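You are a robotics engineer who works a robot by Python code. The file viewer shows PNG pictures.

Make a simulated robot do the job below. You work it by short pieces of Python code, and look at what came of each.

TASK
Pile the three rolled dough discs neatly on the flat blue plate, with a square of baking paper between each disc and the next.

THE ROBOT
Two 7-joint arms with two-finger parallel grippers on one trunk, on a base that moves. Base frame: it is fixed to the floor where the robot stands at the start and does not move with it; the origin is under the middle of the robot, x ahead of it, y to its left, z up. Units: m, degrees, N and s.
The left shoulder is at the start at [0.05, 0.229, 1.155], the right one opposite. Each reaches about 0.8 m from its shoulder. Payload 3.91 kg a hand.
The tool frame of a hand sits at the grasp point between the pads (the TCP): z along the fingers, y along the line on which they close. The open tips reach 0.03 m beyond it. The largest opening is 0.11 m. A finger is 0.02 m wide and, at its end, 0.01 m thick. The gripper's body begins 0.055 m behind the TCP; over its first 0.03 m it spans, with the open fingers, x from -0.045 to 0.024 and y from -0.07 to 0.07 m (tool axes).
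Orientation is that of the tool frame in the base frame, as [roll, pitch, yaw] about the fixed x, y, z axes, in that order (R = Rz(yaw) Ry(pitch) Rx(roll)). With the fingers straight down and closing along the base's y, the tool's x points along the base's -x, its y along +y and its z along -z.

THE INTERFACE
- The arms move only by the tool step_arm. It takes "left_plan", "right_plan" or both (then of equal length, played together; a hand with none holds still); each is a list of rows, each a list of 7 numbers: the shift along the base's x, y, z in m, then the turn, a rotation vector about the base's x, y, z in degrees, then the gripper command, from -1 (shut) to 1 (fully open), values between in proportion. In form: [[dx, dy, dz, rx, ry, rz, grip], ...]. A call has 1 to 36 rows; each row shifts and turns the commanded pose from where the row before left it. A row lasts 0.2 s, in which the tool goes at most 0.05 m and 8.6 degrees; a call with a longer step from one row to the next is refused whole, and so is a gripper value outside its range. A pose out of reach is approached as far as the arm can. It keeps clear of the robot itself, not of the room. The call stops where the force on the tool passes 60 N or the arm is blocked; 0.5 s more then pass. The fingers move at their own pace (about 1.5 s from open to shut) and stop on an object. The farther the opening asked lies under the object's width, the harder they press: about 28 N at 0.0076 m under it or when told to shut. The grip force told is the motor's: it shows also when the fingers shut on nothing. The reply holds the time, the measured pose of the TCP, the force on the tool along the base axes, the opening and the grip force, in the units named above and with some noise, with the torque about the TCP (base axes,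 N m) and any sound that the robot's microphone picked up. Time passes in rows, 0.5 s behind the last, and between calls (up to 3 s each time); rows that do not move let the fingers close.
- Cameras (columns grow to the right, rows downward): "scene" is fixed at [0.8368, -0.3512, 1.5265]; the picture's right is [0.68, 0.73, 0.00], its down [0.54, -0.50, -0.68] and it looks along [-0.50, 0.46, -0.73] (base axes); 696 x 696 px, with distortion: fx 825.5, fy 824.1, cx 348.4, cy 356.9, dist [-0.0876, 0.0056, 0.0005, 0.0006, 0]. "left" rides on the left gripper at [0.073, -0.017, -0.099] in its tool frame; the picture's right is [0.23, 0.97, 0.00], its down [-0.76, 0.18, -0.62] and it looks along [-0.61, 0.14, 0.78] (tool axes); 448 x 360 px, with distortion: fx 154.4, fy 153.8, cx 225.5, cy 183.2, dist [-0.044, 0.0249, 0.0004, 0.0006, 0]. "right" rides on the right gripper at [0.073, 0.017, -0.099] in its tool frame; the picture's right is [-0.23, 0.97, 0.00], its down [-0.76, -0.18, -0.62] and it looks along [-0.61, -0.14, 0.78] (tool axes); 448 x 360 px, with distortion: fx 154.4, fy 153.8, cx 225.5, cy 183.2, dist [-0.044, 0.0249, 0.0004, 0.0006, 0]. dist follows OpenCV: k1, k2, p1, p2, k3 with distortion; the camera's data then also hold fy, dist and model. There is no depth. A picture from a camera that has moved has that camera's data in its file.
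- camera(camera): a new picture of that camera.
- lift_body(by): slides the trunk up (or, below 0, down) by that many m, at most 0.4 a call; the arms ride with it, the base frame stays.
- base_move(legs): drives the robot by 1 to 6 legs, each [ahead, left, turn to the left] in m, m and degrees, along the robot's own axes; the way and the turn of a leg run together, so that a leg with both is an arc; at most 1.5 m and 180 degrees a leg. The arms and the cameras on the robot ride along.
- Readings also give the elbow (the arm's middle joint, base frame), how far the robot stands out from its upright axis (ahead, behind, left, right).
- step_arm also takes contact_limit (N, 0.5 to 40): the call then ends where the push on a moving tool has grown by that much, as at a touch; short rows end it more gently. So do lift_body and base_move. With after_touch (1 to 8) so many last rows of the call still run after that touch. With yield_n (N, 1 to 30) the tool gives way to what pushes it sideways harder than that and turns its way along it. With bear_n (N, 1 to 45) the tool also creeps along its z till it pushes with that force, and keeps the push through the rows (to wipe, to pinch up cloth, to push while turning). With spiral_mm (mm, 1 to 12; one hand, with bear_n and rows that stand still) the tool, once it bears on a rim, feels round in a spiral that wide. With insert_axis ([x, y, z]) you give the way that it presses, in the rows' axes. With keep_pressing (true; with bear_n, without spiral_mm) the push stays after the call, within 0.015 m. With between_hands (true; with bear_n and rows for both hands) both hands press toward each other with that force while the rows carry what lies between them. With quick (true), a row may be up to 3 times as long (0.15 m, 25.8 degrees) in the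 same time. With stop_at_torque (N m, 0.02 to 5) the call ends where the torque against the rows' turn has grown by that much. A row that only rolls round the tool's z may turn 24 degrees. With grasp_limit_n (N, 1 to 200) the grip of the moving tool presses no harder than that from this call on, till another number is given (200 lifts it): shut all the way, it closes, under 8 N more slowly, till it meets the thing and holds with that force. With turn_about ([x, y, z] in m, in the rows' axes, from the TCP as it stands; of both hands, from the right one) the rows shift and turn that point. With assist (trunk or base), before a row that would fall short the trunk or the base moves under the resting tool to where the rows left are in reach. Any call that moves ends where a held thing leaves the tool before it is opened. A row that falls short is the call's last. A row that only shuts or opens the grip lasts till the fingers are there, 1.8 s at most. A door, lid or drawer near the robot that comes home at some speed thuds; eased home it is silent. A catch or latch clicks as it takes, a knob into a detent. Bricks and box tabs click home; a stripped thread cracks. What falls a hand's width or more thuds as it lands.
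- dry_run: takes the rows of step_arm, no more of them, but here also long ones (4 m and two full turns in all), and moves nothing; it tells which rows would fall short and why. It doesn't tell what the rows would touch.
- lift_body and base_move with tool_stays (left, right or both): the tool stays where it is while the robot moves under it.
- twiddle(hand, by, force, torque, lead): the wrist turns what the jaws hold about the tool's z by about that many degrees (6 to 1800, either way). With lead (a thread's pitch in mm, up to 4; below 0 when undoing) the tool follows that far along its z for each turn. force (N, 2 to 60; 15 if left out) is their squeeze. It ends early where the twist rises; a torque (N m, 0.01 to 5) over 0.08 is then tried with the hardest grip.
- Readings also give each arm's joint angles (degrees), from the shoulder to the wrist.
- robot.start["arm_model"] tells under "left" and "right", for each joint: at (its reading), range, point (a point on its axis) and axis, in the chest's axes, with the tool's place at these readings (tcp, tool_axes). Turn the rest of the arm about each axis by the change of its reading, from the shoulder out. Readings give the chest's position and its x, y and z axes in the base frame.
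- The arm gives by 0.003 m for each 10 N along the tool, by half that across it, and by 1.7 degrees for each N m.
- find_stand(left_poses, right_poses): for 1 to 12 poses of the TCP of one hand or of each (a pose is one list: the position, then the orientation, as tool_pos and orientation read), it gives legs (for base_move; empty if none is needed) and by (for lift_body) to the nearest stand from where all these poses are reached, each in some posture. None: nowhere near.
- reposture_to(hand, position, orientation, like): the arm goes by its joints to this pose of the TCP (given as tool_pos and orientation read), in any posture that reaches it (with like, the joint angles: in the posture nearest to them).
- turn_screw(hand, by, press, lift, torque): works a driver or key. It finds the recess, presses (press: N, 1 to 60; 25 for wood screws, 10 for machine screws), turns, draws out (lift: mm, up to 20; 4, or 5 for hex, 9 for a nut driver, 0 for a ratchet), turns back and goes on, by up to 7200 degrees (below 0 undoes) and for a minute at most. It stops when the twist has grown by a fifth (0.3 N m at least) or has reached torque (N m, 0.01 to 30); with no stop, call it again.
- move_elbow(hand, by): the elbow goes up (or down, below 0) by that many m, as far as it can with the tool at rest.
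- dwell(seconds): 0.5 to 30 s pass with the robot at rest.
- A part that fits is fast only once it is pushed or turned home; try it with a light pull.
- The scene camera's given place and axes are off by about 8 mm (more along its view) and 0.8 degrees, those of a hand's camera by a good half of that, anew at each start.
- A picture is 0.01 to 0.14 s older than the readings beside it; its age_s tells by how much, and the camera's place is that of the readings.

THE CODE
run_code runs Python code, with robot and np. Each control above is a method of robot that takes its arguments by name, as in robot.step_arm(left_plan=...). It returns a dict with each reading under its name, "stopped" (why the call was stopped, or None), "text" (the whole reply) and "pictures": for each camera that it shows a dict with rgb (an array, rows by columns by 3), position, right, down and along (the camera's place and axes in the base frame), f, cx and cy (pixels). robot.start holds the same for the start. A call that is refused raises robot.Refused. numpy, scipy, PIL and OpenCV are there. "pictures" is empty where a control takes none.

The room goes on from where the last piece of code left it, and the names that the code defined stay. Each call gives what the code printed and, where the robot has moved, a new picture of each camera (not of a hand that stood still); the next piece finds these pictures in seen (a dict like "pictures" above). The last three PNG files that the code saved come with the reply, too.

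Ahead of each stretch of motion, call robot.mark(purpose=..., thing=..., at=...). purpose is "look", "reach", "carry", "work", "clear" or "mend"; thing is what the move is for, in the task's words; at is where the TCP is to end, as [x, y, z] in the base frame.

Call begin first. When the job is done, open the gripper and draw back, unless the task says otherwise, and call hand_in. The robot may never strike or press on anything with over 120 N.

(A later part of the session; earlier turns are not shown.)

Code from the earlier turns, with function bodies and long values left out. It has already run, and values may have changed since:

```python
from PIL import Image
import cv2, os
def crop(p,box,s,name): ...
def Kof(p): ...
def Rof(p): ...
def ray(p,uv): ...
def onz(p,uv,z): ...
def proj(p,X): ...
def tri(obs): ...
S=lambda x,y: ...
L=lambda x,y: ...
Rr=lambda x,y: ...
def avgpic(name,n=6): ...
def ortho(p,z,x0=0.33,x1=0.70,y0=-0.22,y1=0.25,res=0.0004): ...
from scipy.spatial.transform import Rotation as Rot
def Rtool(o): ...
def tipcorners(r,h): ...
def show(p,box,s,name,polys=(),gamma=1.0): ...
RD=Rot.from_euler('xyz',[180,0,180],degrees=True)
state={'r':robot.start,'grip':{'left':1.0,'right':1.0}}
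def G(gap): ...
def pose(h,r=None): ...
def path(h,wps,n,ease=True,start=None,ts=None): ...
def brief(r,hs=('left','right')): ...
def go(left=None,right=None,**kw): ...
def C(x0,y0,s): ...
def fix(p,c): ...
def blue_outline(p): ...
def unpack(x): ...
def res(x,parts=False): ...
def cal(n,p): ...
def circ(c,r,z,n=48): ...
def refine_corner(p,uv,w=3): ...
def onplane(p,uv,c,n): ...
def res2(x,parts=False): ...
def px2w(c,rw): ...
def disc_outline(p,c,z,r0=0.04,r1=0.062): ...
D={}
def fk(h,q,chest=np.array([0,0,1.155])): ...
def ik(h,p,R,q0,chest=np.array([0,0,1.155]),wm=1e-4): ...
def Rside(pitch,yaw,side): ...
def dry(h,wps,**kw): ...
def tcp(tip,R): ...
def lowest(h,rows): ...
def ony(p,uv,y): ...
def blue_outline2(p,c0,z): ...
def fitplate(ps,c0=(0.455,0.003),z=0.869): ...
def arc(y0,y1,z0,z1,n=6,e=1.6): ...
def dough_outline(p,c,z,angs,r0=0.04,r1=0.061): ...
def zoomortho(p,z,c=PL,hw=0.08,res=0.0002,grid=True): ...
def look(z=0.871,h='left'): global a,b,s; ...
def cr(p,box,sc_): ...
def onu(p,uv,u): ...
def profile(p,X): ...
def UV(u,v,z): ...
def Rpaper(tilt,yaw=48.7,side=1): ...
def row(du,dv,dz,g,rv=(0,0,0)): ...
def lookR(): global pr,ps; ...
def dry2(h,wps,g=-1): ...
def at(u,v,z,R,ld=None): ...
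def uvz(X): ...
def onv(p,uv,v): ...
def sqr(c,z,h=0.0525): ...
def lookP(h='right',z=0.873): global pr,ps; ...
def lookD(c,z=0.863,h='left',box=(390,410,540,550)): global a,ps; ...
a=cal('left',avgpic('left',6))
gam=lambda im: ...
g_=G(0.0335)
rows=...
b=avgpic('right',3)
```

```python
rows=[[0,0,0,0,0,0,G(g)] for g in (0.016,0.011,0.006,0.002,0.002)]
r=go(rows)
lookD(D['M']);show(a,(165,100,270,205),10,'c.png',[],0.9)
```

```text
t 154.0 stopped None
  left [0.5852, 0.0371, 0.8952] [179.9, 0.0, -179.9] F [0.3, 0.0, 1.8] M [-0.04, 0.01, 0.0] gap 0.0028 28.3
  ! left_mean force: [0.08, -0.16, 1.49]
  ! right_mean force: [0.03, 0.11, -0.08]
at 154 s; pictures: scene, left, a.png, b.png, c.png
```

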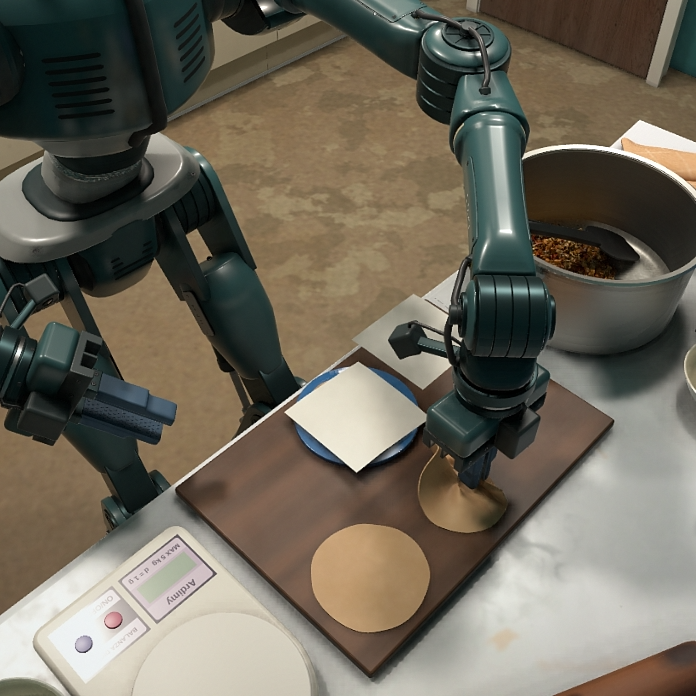

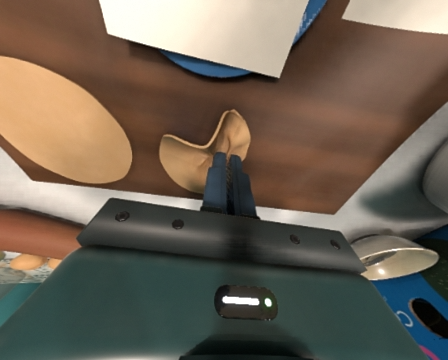

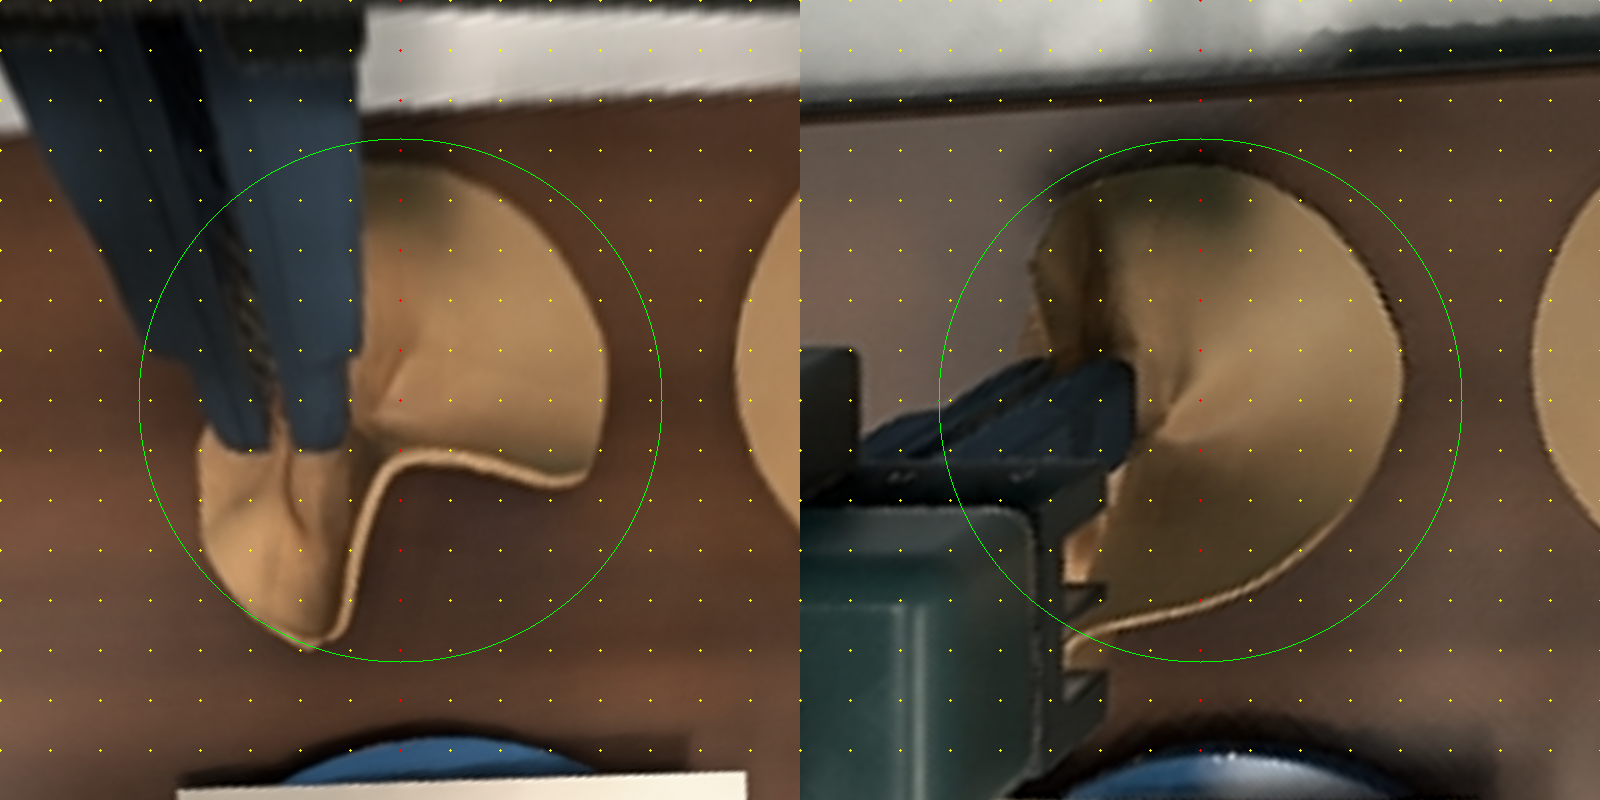

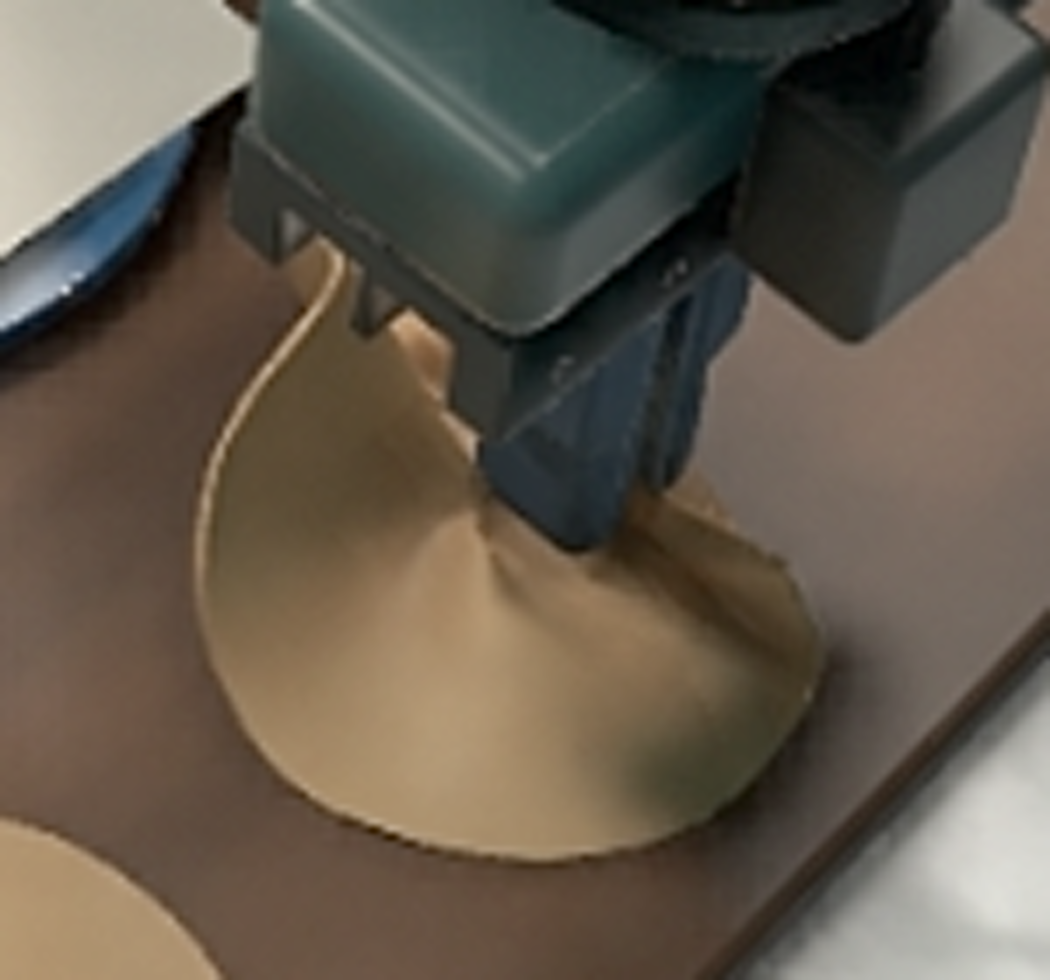

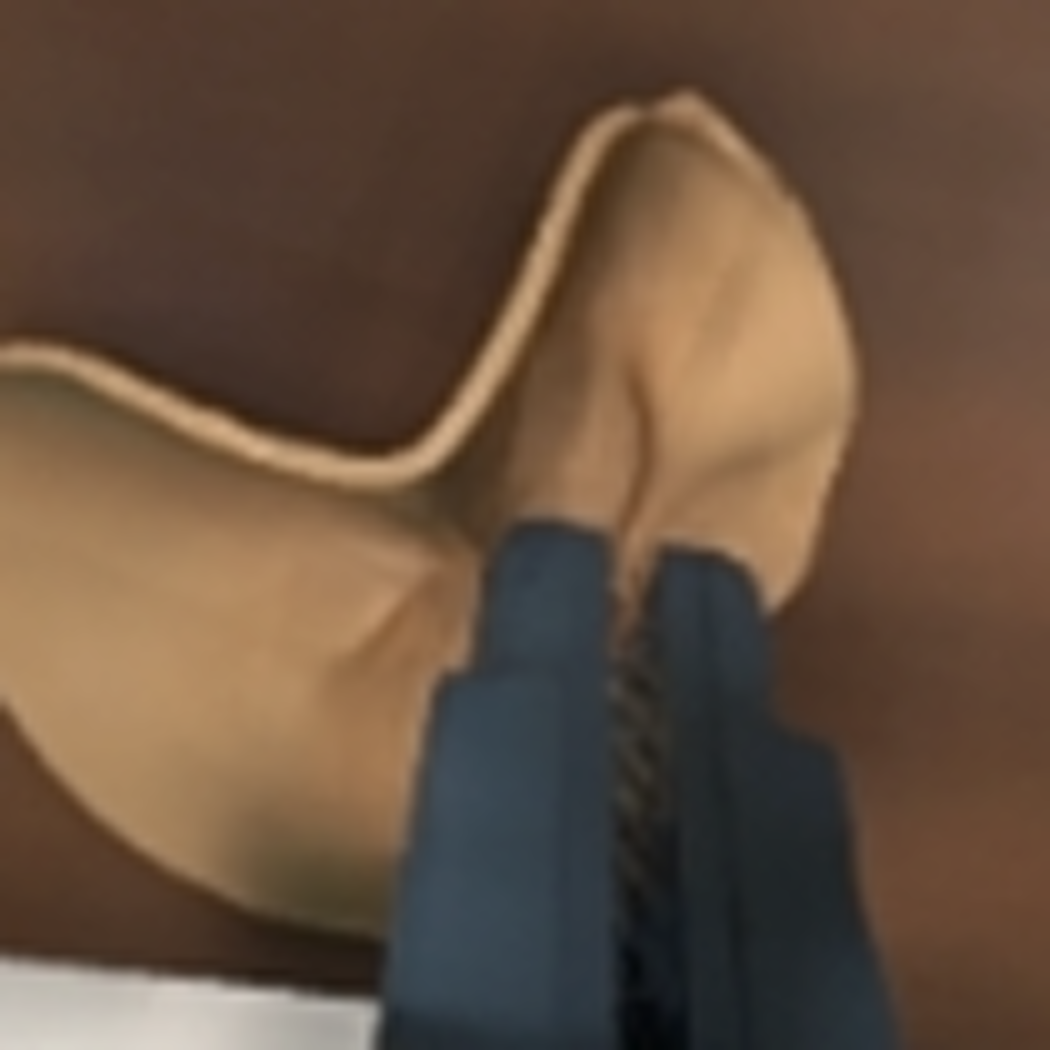

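```python
rows=[[0,0,0,0,0,0,G(g)] for g in (0.009,0.017,0.025,0.034,0.034)]
r=go(rows)
lookD(D['M']);Image.open('a.png').save('c.png')
g_=G(0.034)
r=go([[0,0,0.003,0,0,0,g_],[0,0,0.006,0,0,0,g_]])
lookD(D['M'])
```

```text
t 156.0 stopped None
  left [0.5854, 0.0378, 0.8953] [180.0, -0.1, -179.9] F [-0.3, 0.3, 2.3] M [-0.05, 0.0, 0.0] gap 0.032 0.1
  ! left_mean force: [-0.13, -0.1, 1.53]
  ! right_mean force: [0.07, 0.01, 0.03]
t 156.8 stopped None
  left [0.5849, 0.0358, 0.903] [180.0, 0.0, -179.9] F [0.2, 0.2, 0.0] M [0.02, -0.02, -0.03] gap 0.0329 0.1
at 157 s; pictures: scene, left, c.png, a.png, b.png
```

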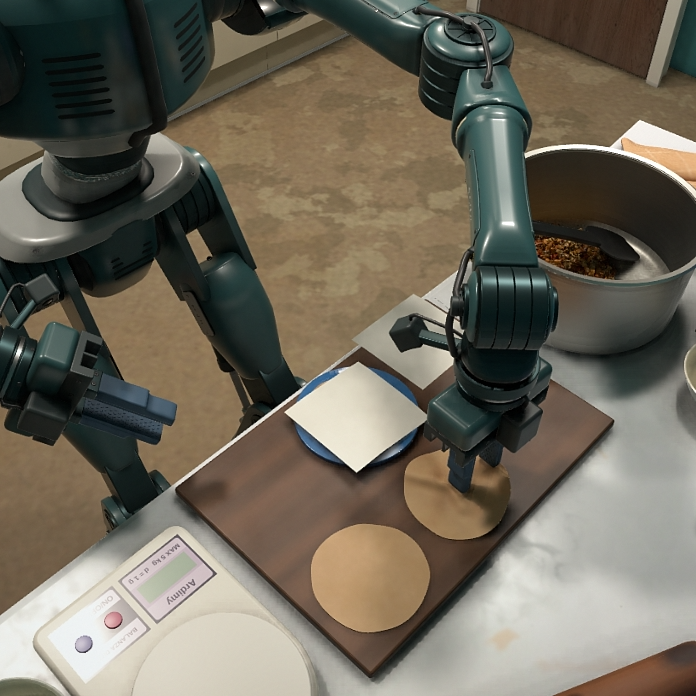

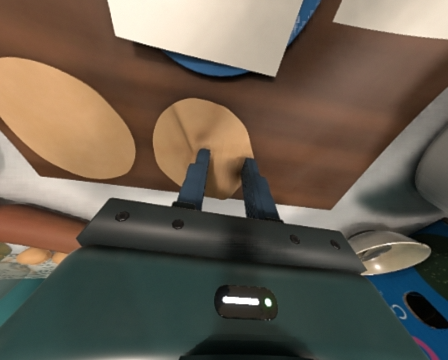

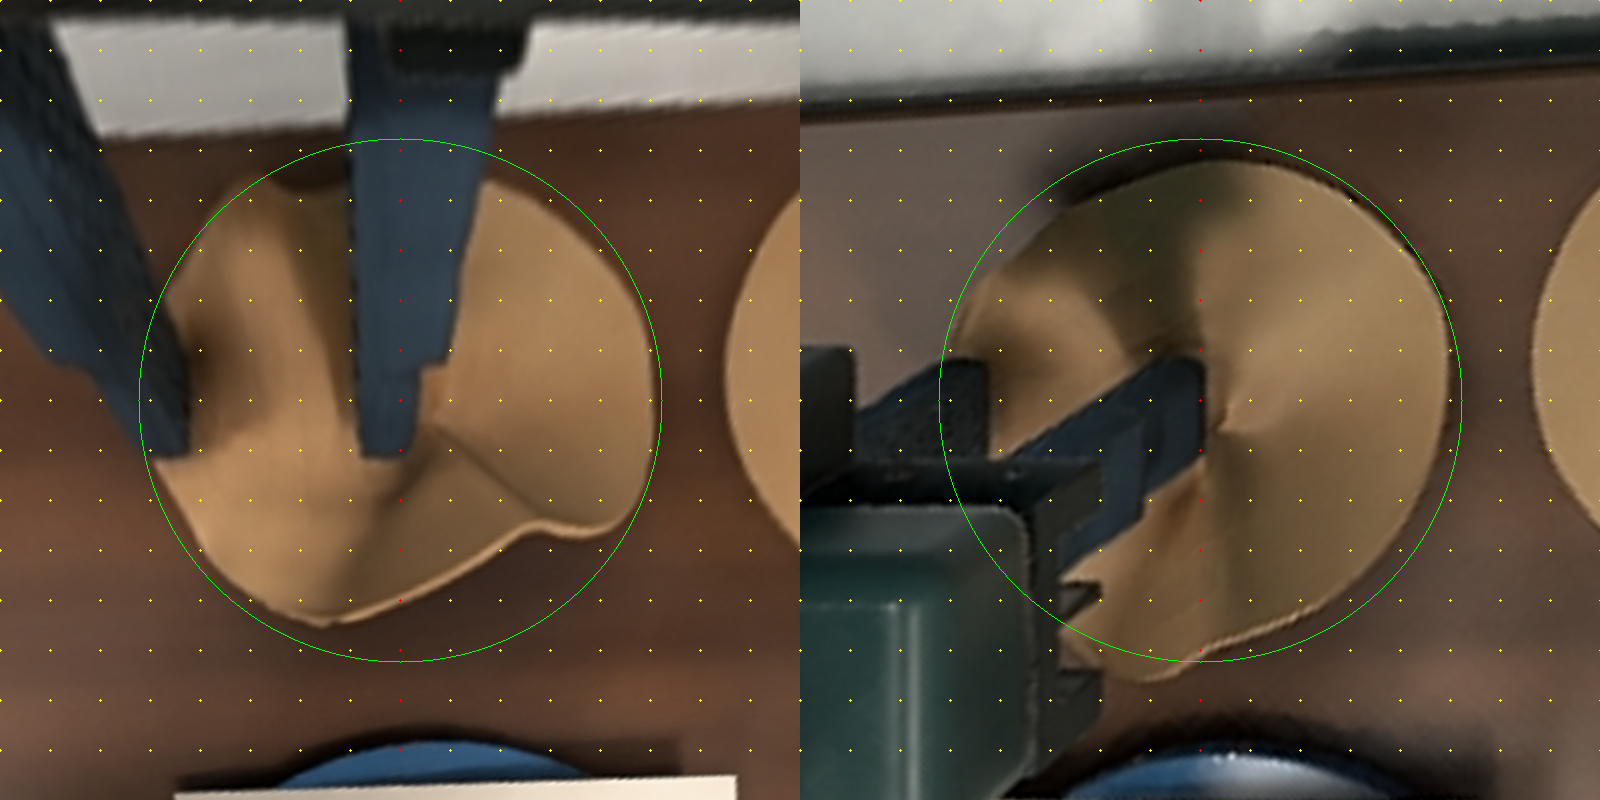

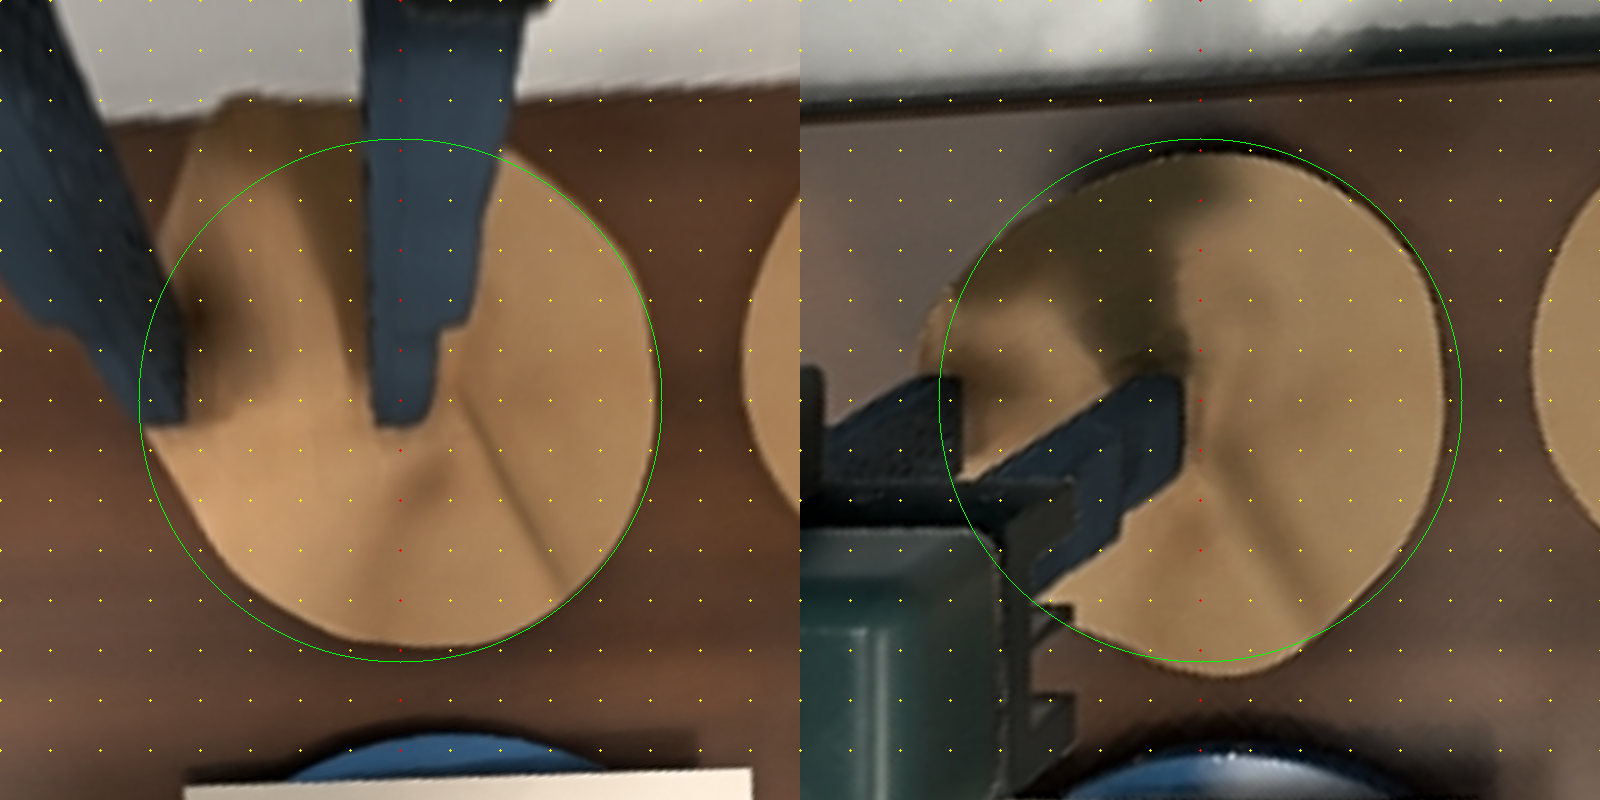

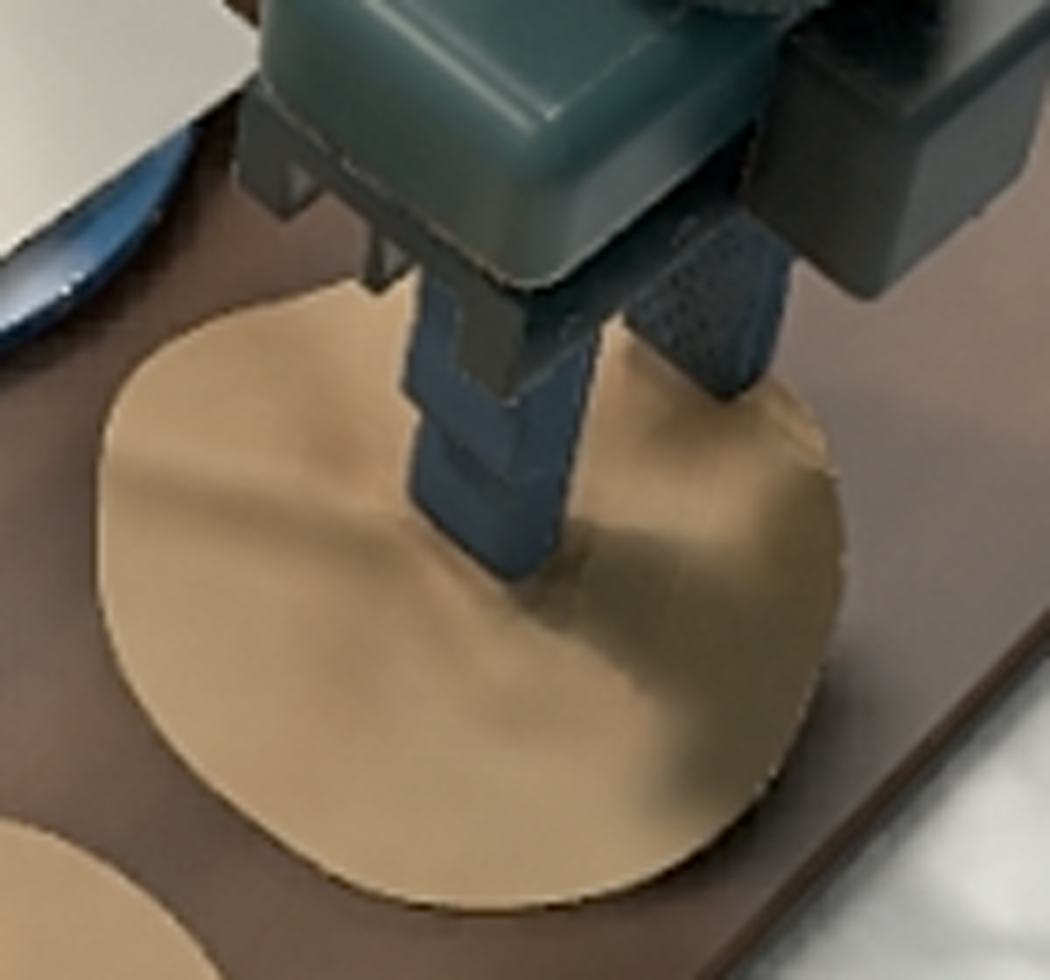

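```python
ims=[]
for g in (0.018,0.012):
    r=go([[0,0,0.0015,0,0,0,G(g+0.004)],[0,0,0,0,0,0,G(g)],[0,0,0,0,0,0,G(g)]])
    a=avgpic('left',2);s=avgpic('scene',2);b=avgpic('right',2)
    ims.append(np.hstack([cr(a,(145,90,275,215),4),cr(s,(395,425,520,550),4),cv2.resize(cr(b,(235,70,305,140),7),(500,500))]))
Image.fromarray(np.vstack(ims)).save('a.png')
```

```text
t 159.4 stopped None
  left [0.5854, 0.0347, 0.9044] [179.9, -0.1, 180.0] F [0.0, 1.0, -0.4] M [0.02, -0.01, 0.01] gap 0.0169 0.3
  ! left_mean force: [-0.09, 0.03, -0.15]
  ! right_mean force: [-0.08, 0.3, -0.22]
t 160.8 stopped None
  left [0.5856, 0.0355, 0.9056] [179.9, -0.1, 180.0] F [0.4, -1.1, -0.7] M [0.04, 0.02, 0.01] gap 0.0111 0.4
  ! left_mean force: [0.04, 0.1, -0.13]
  ! right_mean force: [-0.05, -0.1, -0.33]
at 161 s; pictures: scene, left, a.png
```

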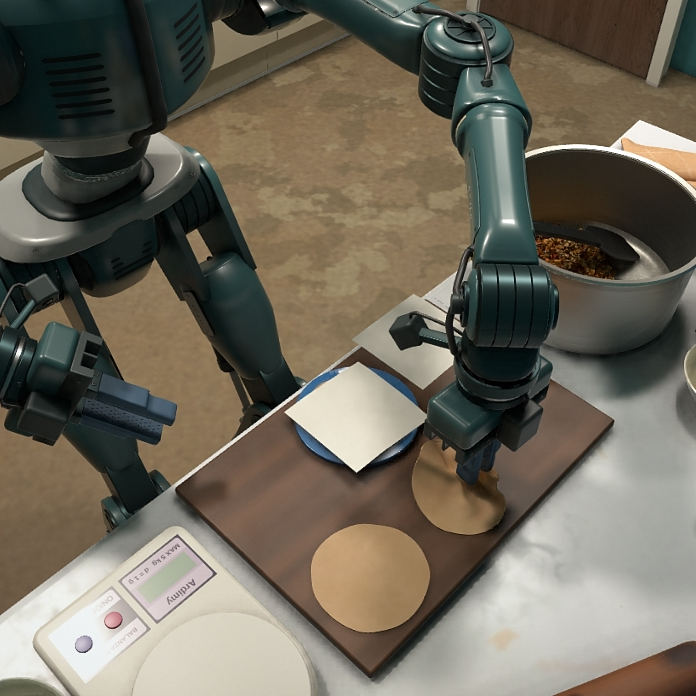

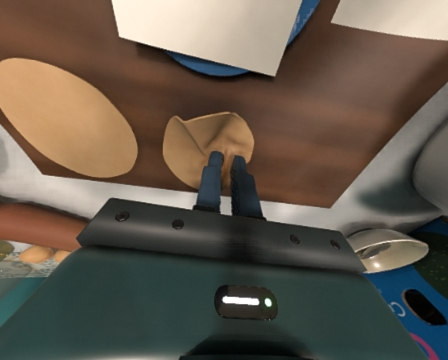

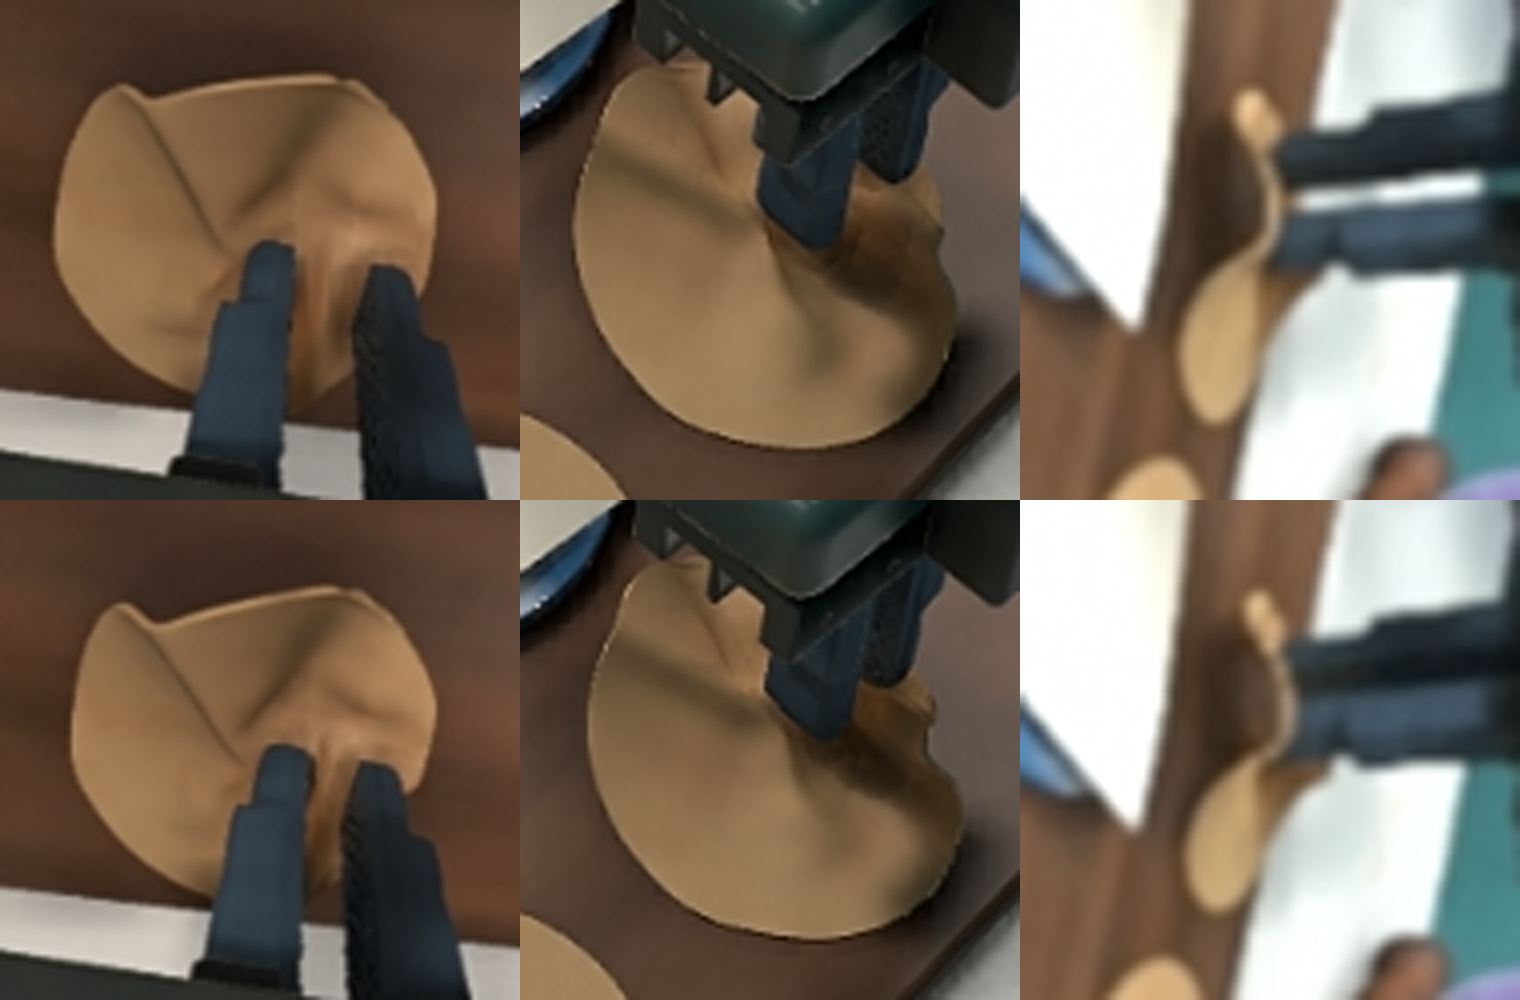

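```python
import inspect
a=cal('left',avgpic('left',4));ps=cal('scene',avgpic('scene',4));pr=cal('right',avgpic('right',4))
show(a,(100,60,360,300),4,'a.png',[],1.0)
show(ps,(340,360,560,560),5,'b.png',[],0.8)
show(pr,(0,0,448,360),2.5,'c.png',[],1.0)
print(state['r']['text'])
```

```text
time_s: 160.8
left_tool_pos: [0.5856, 0.0355, 0.9056]
left_orientation: [179.9, -0.1, 180.0]
left_ft_force: [0.4, -1.1, -0.7]
left_mean force: [0.04, 0.1, -0.13]
left_moment: [0.04, 0.02, 0.01]
left_finger_gap: 0.0111
left_finger_force: 0.4
left_joint angles: [85.0, 4.0, -94.4, 48.4, -90.6, 83.3, -135.4]
left_elbow: [0.3585, 0.2298, 1.1327]
right_tool_pos: [0.3666, -0.186, 0.9455]
right_orientation: [121.9, 0.2, 138.1]
right_ft_force: [-0.3, -0.1, -0.6]
right_mean force: [-0.05, -0.1, -0.33]
right_moment: [-0.01, 0.01, -0.02]
right_finger_gap: 0.0237
right_finger_force: 0.0
right_joint angles: [-14.9, 48.9, 1.9, 139.2, -115.9, 52.4, -104.6]
right_elbow: [0.0166, -0.4619, 0.9604]
left joints allow a turn about the tool's z of: [30.0, -300.0]
trunk travel left (down, up): [-0.38, 0.123]
robot x, y, heading: [-0.0025, 0.0017, 0.4]
stands out: [0.634, 0.295, 0.296, 0.537]
chest position: [-0.0006, -0.0006, 1.1598]
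chest axes: [[1.0, 0.0, 0.0], [0.0, 1.0, 0.0], [0.0, 0.0, 1.0]]
at 165 s; pictures: a.png, b.png, c.png
```

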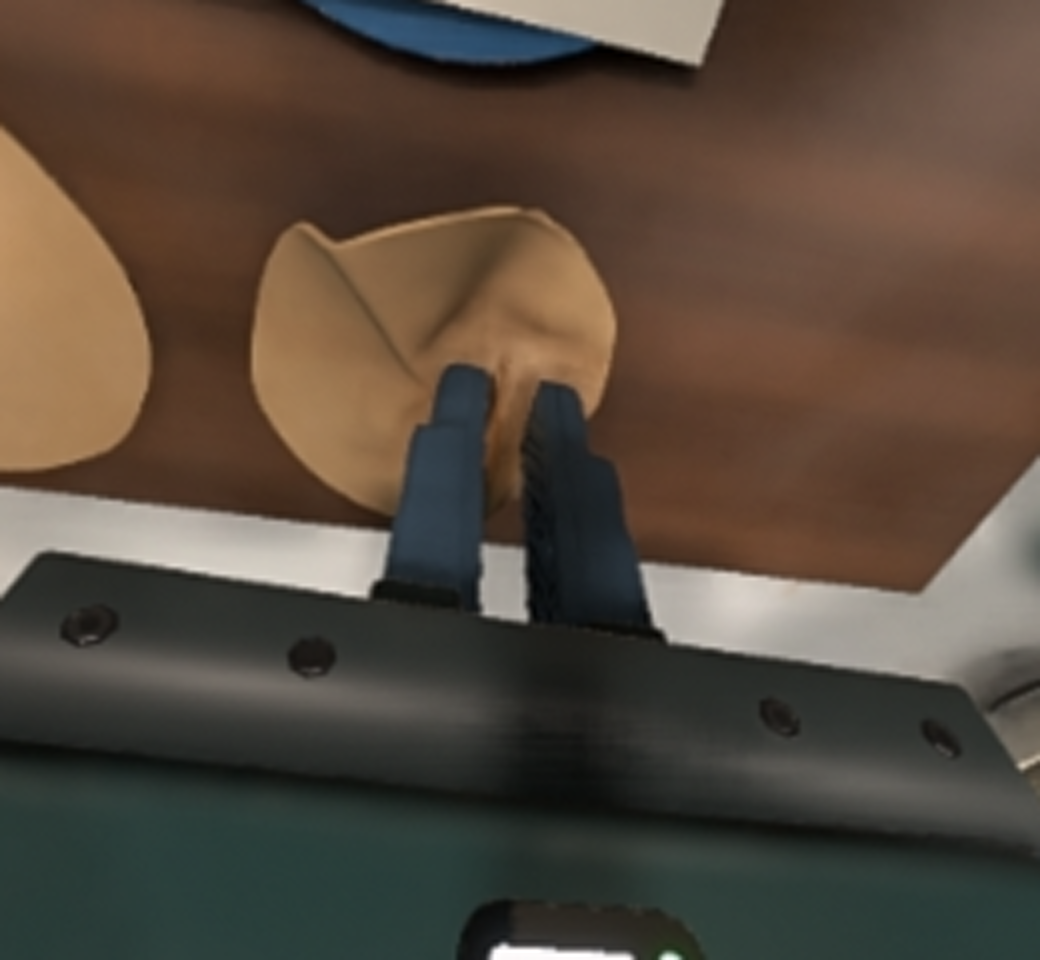

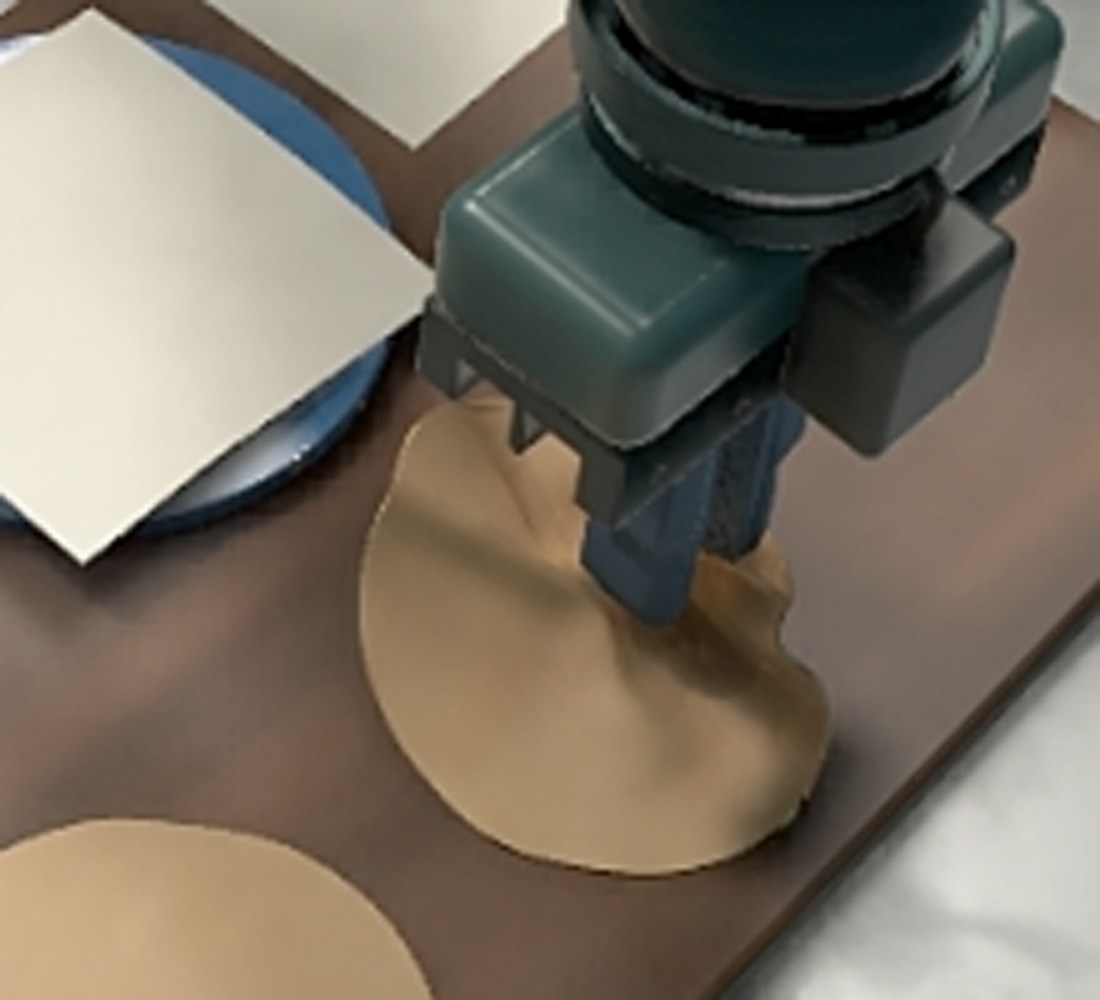

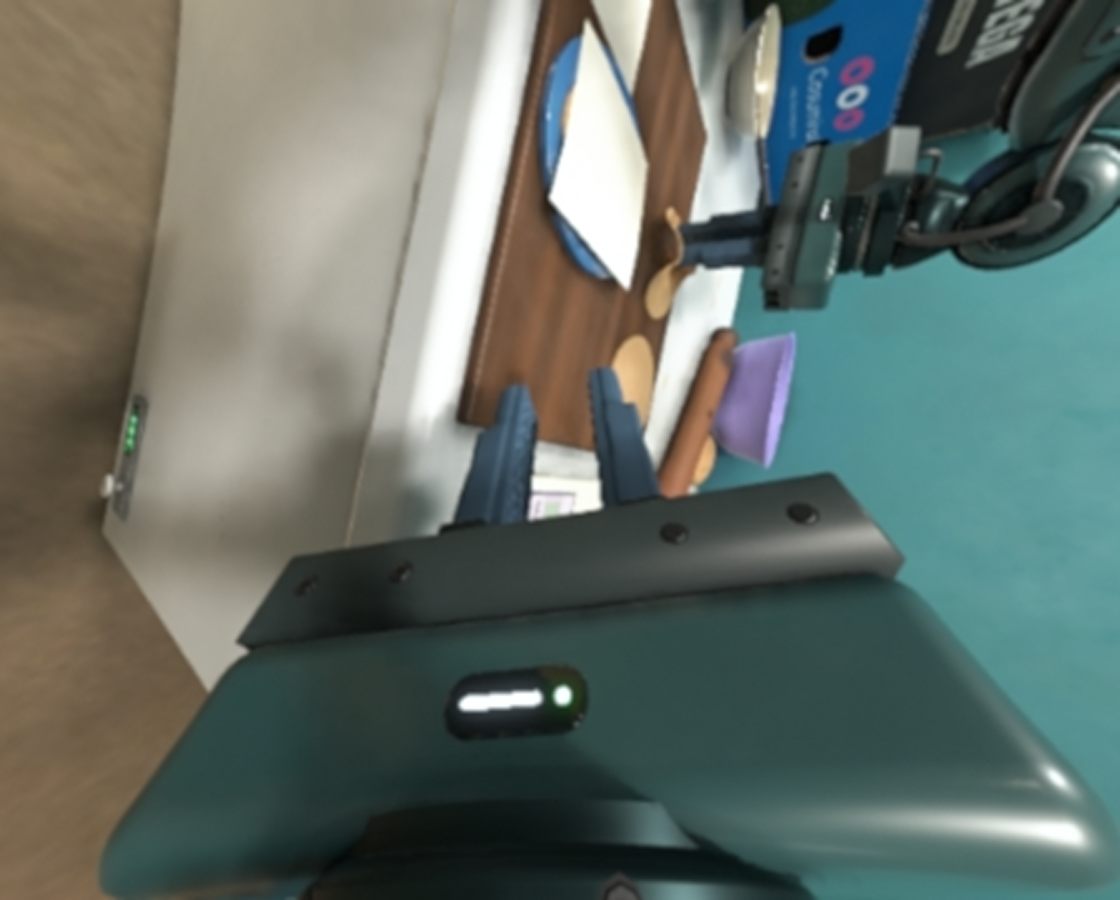

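```python
Image.fromarray(cv2.resize(ps['rgb'],None,fx=1.5,fy=1.5,interpolation=cv2.INTER_CUBIC)).save('a.png')
def Rlean(th,yaw=0): return Rot.from_euler('z',yaw,degrees=True)*Rot.from_euler('x',-th,degrees=True)*RD
def tcp_from_tips(t,R): return np.array(t)-R.apply([0,0,0.03])
for th in (45,60,75):
    R=Rlean(th); print(th,dry('left',[(tcp_from_tips([0.575,0.04,0.92],Rlean(12)),Rlean(12)),(tcp_from_tips([0.56,0.05,0.975],R),R)]))
for yaw in (60,75,90):
    R=Rside(0,yaw,1); d=R.apply([0,0,1])
    t=np.array([0.56,0.0,0.99])
    print(yaw,dry('right',[(tcp_from_tips(t-0.08*d,R),R),(tcp_from_tips(t,R),R)]))
print({k:(v['range'] if isinstance(v,dict) and 'range' in v else None) for k,v in enumerate(robot.start['arm_model']['right']['joints'])} if 'joints' in robot.start['arm_model']['right'] else robot.start['arm_model']['right'])
```

```text
45 every row is in reach
60 every row is in reach
75 every row is in reach
60 every row is in reach
75 every row is in reach
90 every row is in reach
{'at': [98.07, 35.59, -61.41, 118.19, -66.68, 115.16, -90.38], 'range': [[-66.0, 170.0], [-23.0, 147.0], [-147.0, 147.0], [2.0, 144.0], [-164.0, 164.0], [-115.0, 115.0], [-172.0, 172.0]], 'point': [[0.05, -0.1646, 0.0], [0.05, -0.229, 0.0], [0.1249, -0.2831, 0.0106], [0.3084, -0.3951, 0.0463], [0.3273, -0.3118, 0.0944], [0.3286, -0.1274, 0.1815], [0.3286, -0.1273, 0.1265]], 'axis': [[0.0, -1.0, 0.0], [0.1403, 0.0, -0.9901], [0.8052, -0.582, 0.1141], [-0.399, -0.3892, 0.8303], [0.0063, 0.9043, 0.4269], [-1.0, 0.0072, -0.0004], [0.0004, 0.0019, -1.0]], 'slides': [False, False, False, False, False, False, False], 'tcp': [0.3287, -0.127, -0.0085], 'tool_axes': [[-1.0, 0.0006, -0.0004], [0.0006, 1.0, 0.0019], [0.0004, 0.0019, -1.0]]}
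at 166 s; pictures: scene, a.png
```

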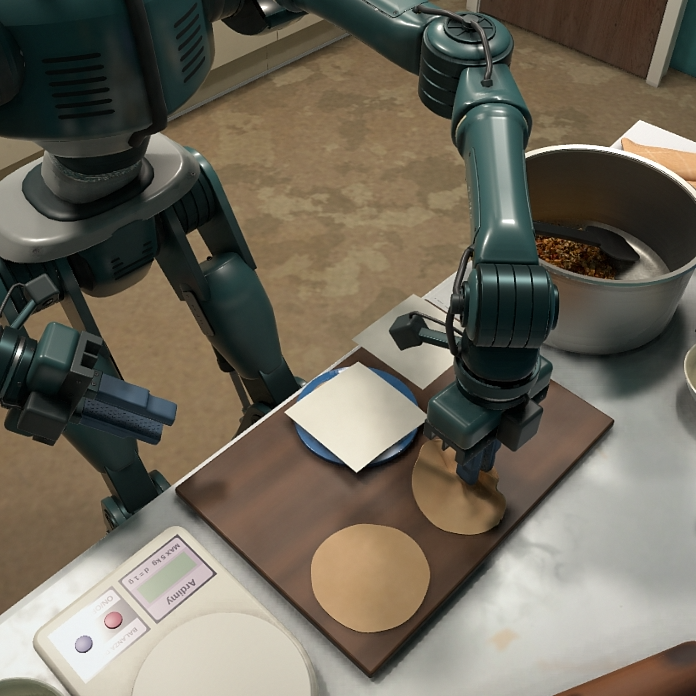

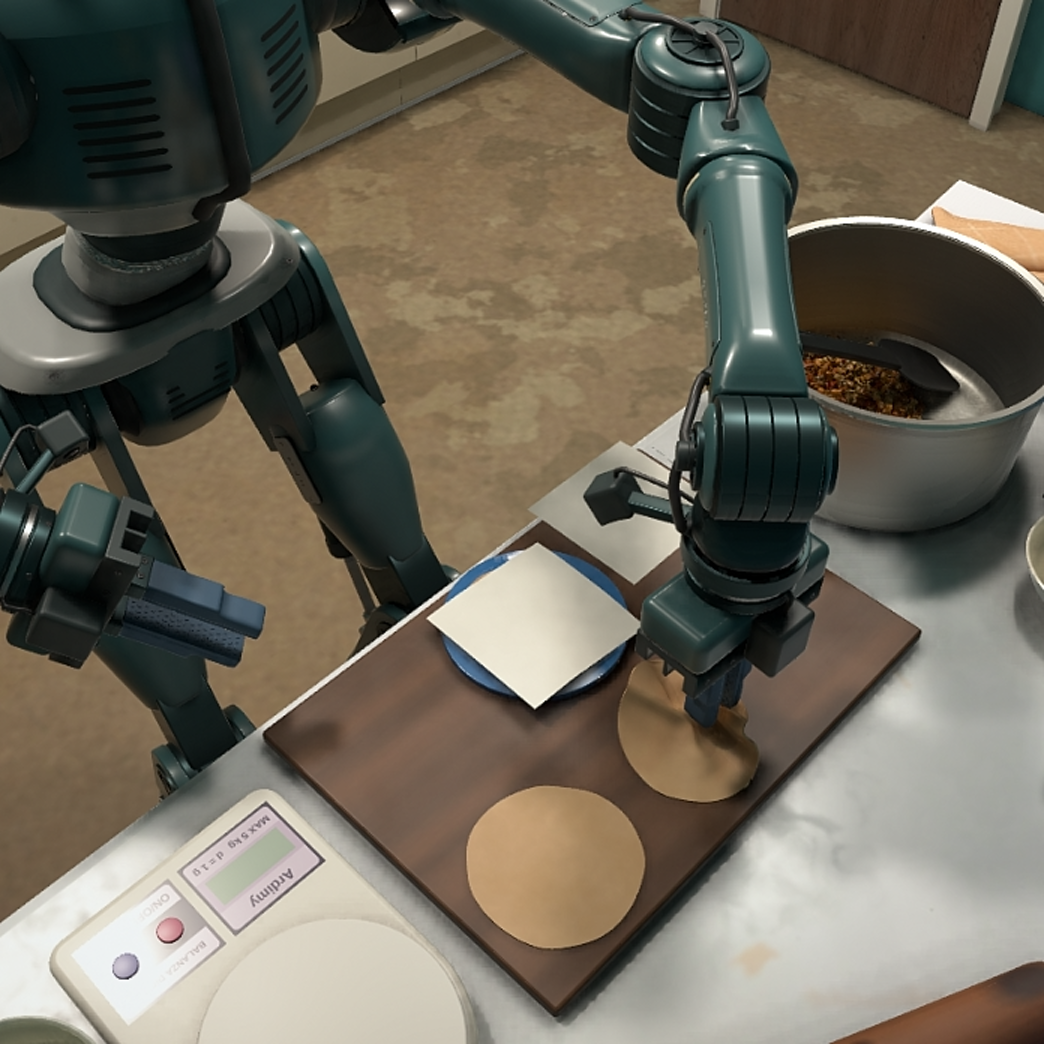

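```python
RL=Rlean(40); tL=np.array([0.575,0.052,0.955])
RR=Rside(8,80,1); dR=RR.apply([0,0,1]); tR=np.array([0.56,-0.075,0.985])
robot.mark(purpose='mend',thing='second dough disc',at=list(map(float,tcp_from_tips(tL,RL))))
L=path('left',[(tcp_from_tips([0.584,0.037,0.90],Rlean(8)),Rlean(8),G(0.024)),(tcp_from_tips(tL,RL),RL,G(0.028))],14)
Rr=path('right',[(np.array([0.43,-0.17,0.985]),Rside(20,62,1),G(0.035)),(tcp_from_tips(tR,RR),RR,G(0.044))],14)
print(lowest('right',Rr))
print(robot.dry_run(left_plan=L,right_plan=Rr)['text'])
r=go(left=L,right=Rr)
print(r['left_elbow'],r['right_elbow'])
def look3(box=(340,300,560,560),s=4):
    global a,ps,pr
    a=cal('left',avgpic('left',3));ps=cal('scene',avgpic('scene',3));pr=cal('right',avgpic('right',3))
    show(a,(100,60,360,300),4,'a.png',[],1.0)
    show(ps,box,s,'b.png',[],0.8)
    show(pr,(120,40,340,240),5,'c.png',[],1.0)
look3()
```

```text
[np.float64(0.909), np.float64(0.915), np.float64(0.923), np.float64(0.932), np.float64(0.937), np.float64(0.938), np.float64(0.937), np.float64(0.935), np.float64(0.934), np.float64(0.932), np.float64(0.93), np.float64(0.929), np.float64(0.928), np.float64(0.928)]
every row is in reach
t 169.3 stopped None
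  left [0.5753, 0.0718, 0.977] [-140.1, -0.2, 180.0] F [-0.4, 0.2, 0.1] M [-0.05, 0.04, 0.03] gap 0.027 0.1
  right [0.5543, -0.1044, 0.9883] [97.8, 0.1, 170.3] F [-0.4, -0.3, 0.8] M [0.0, 0.01, 0.0] gap 0.0439 0.0
[0.3251, 0.3595, 1.1034] [0.2359, -0.3457, 0.9439]
at 169 s; pictures: scene, right, left, a.png, b.png, c.png
```

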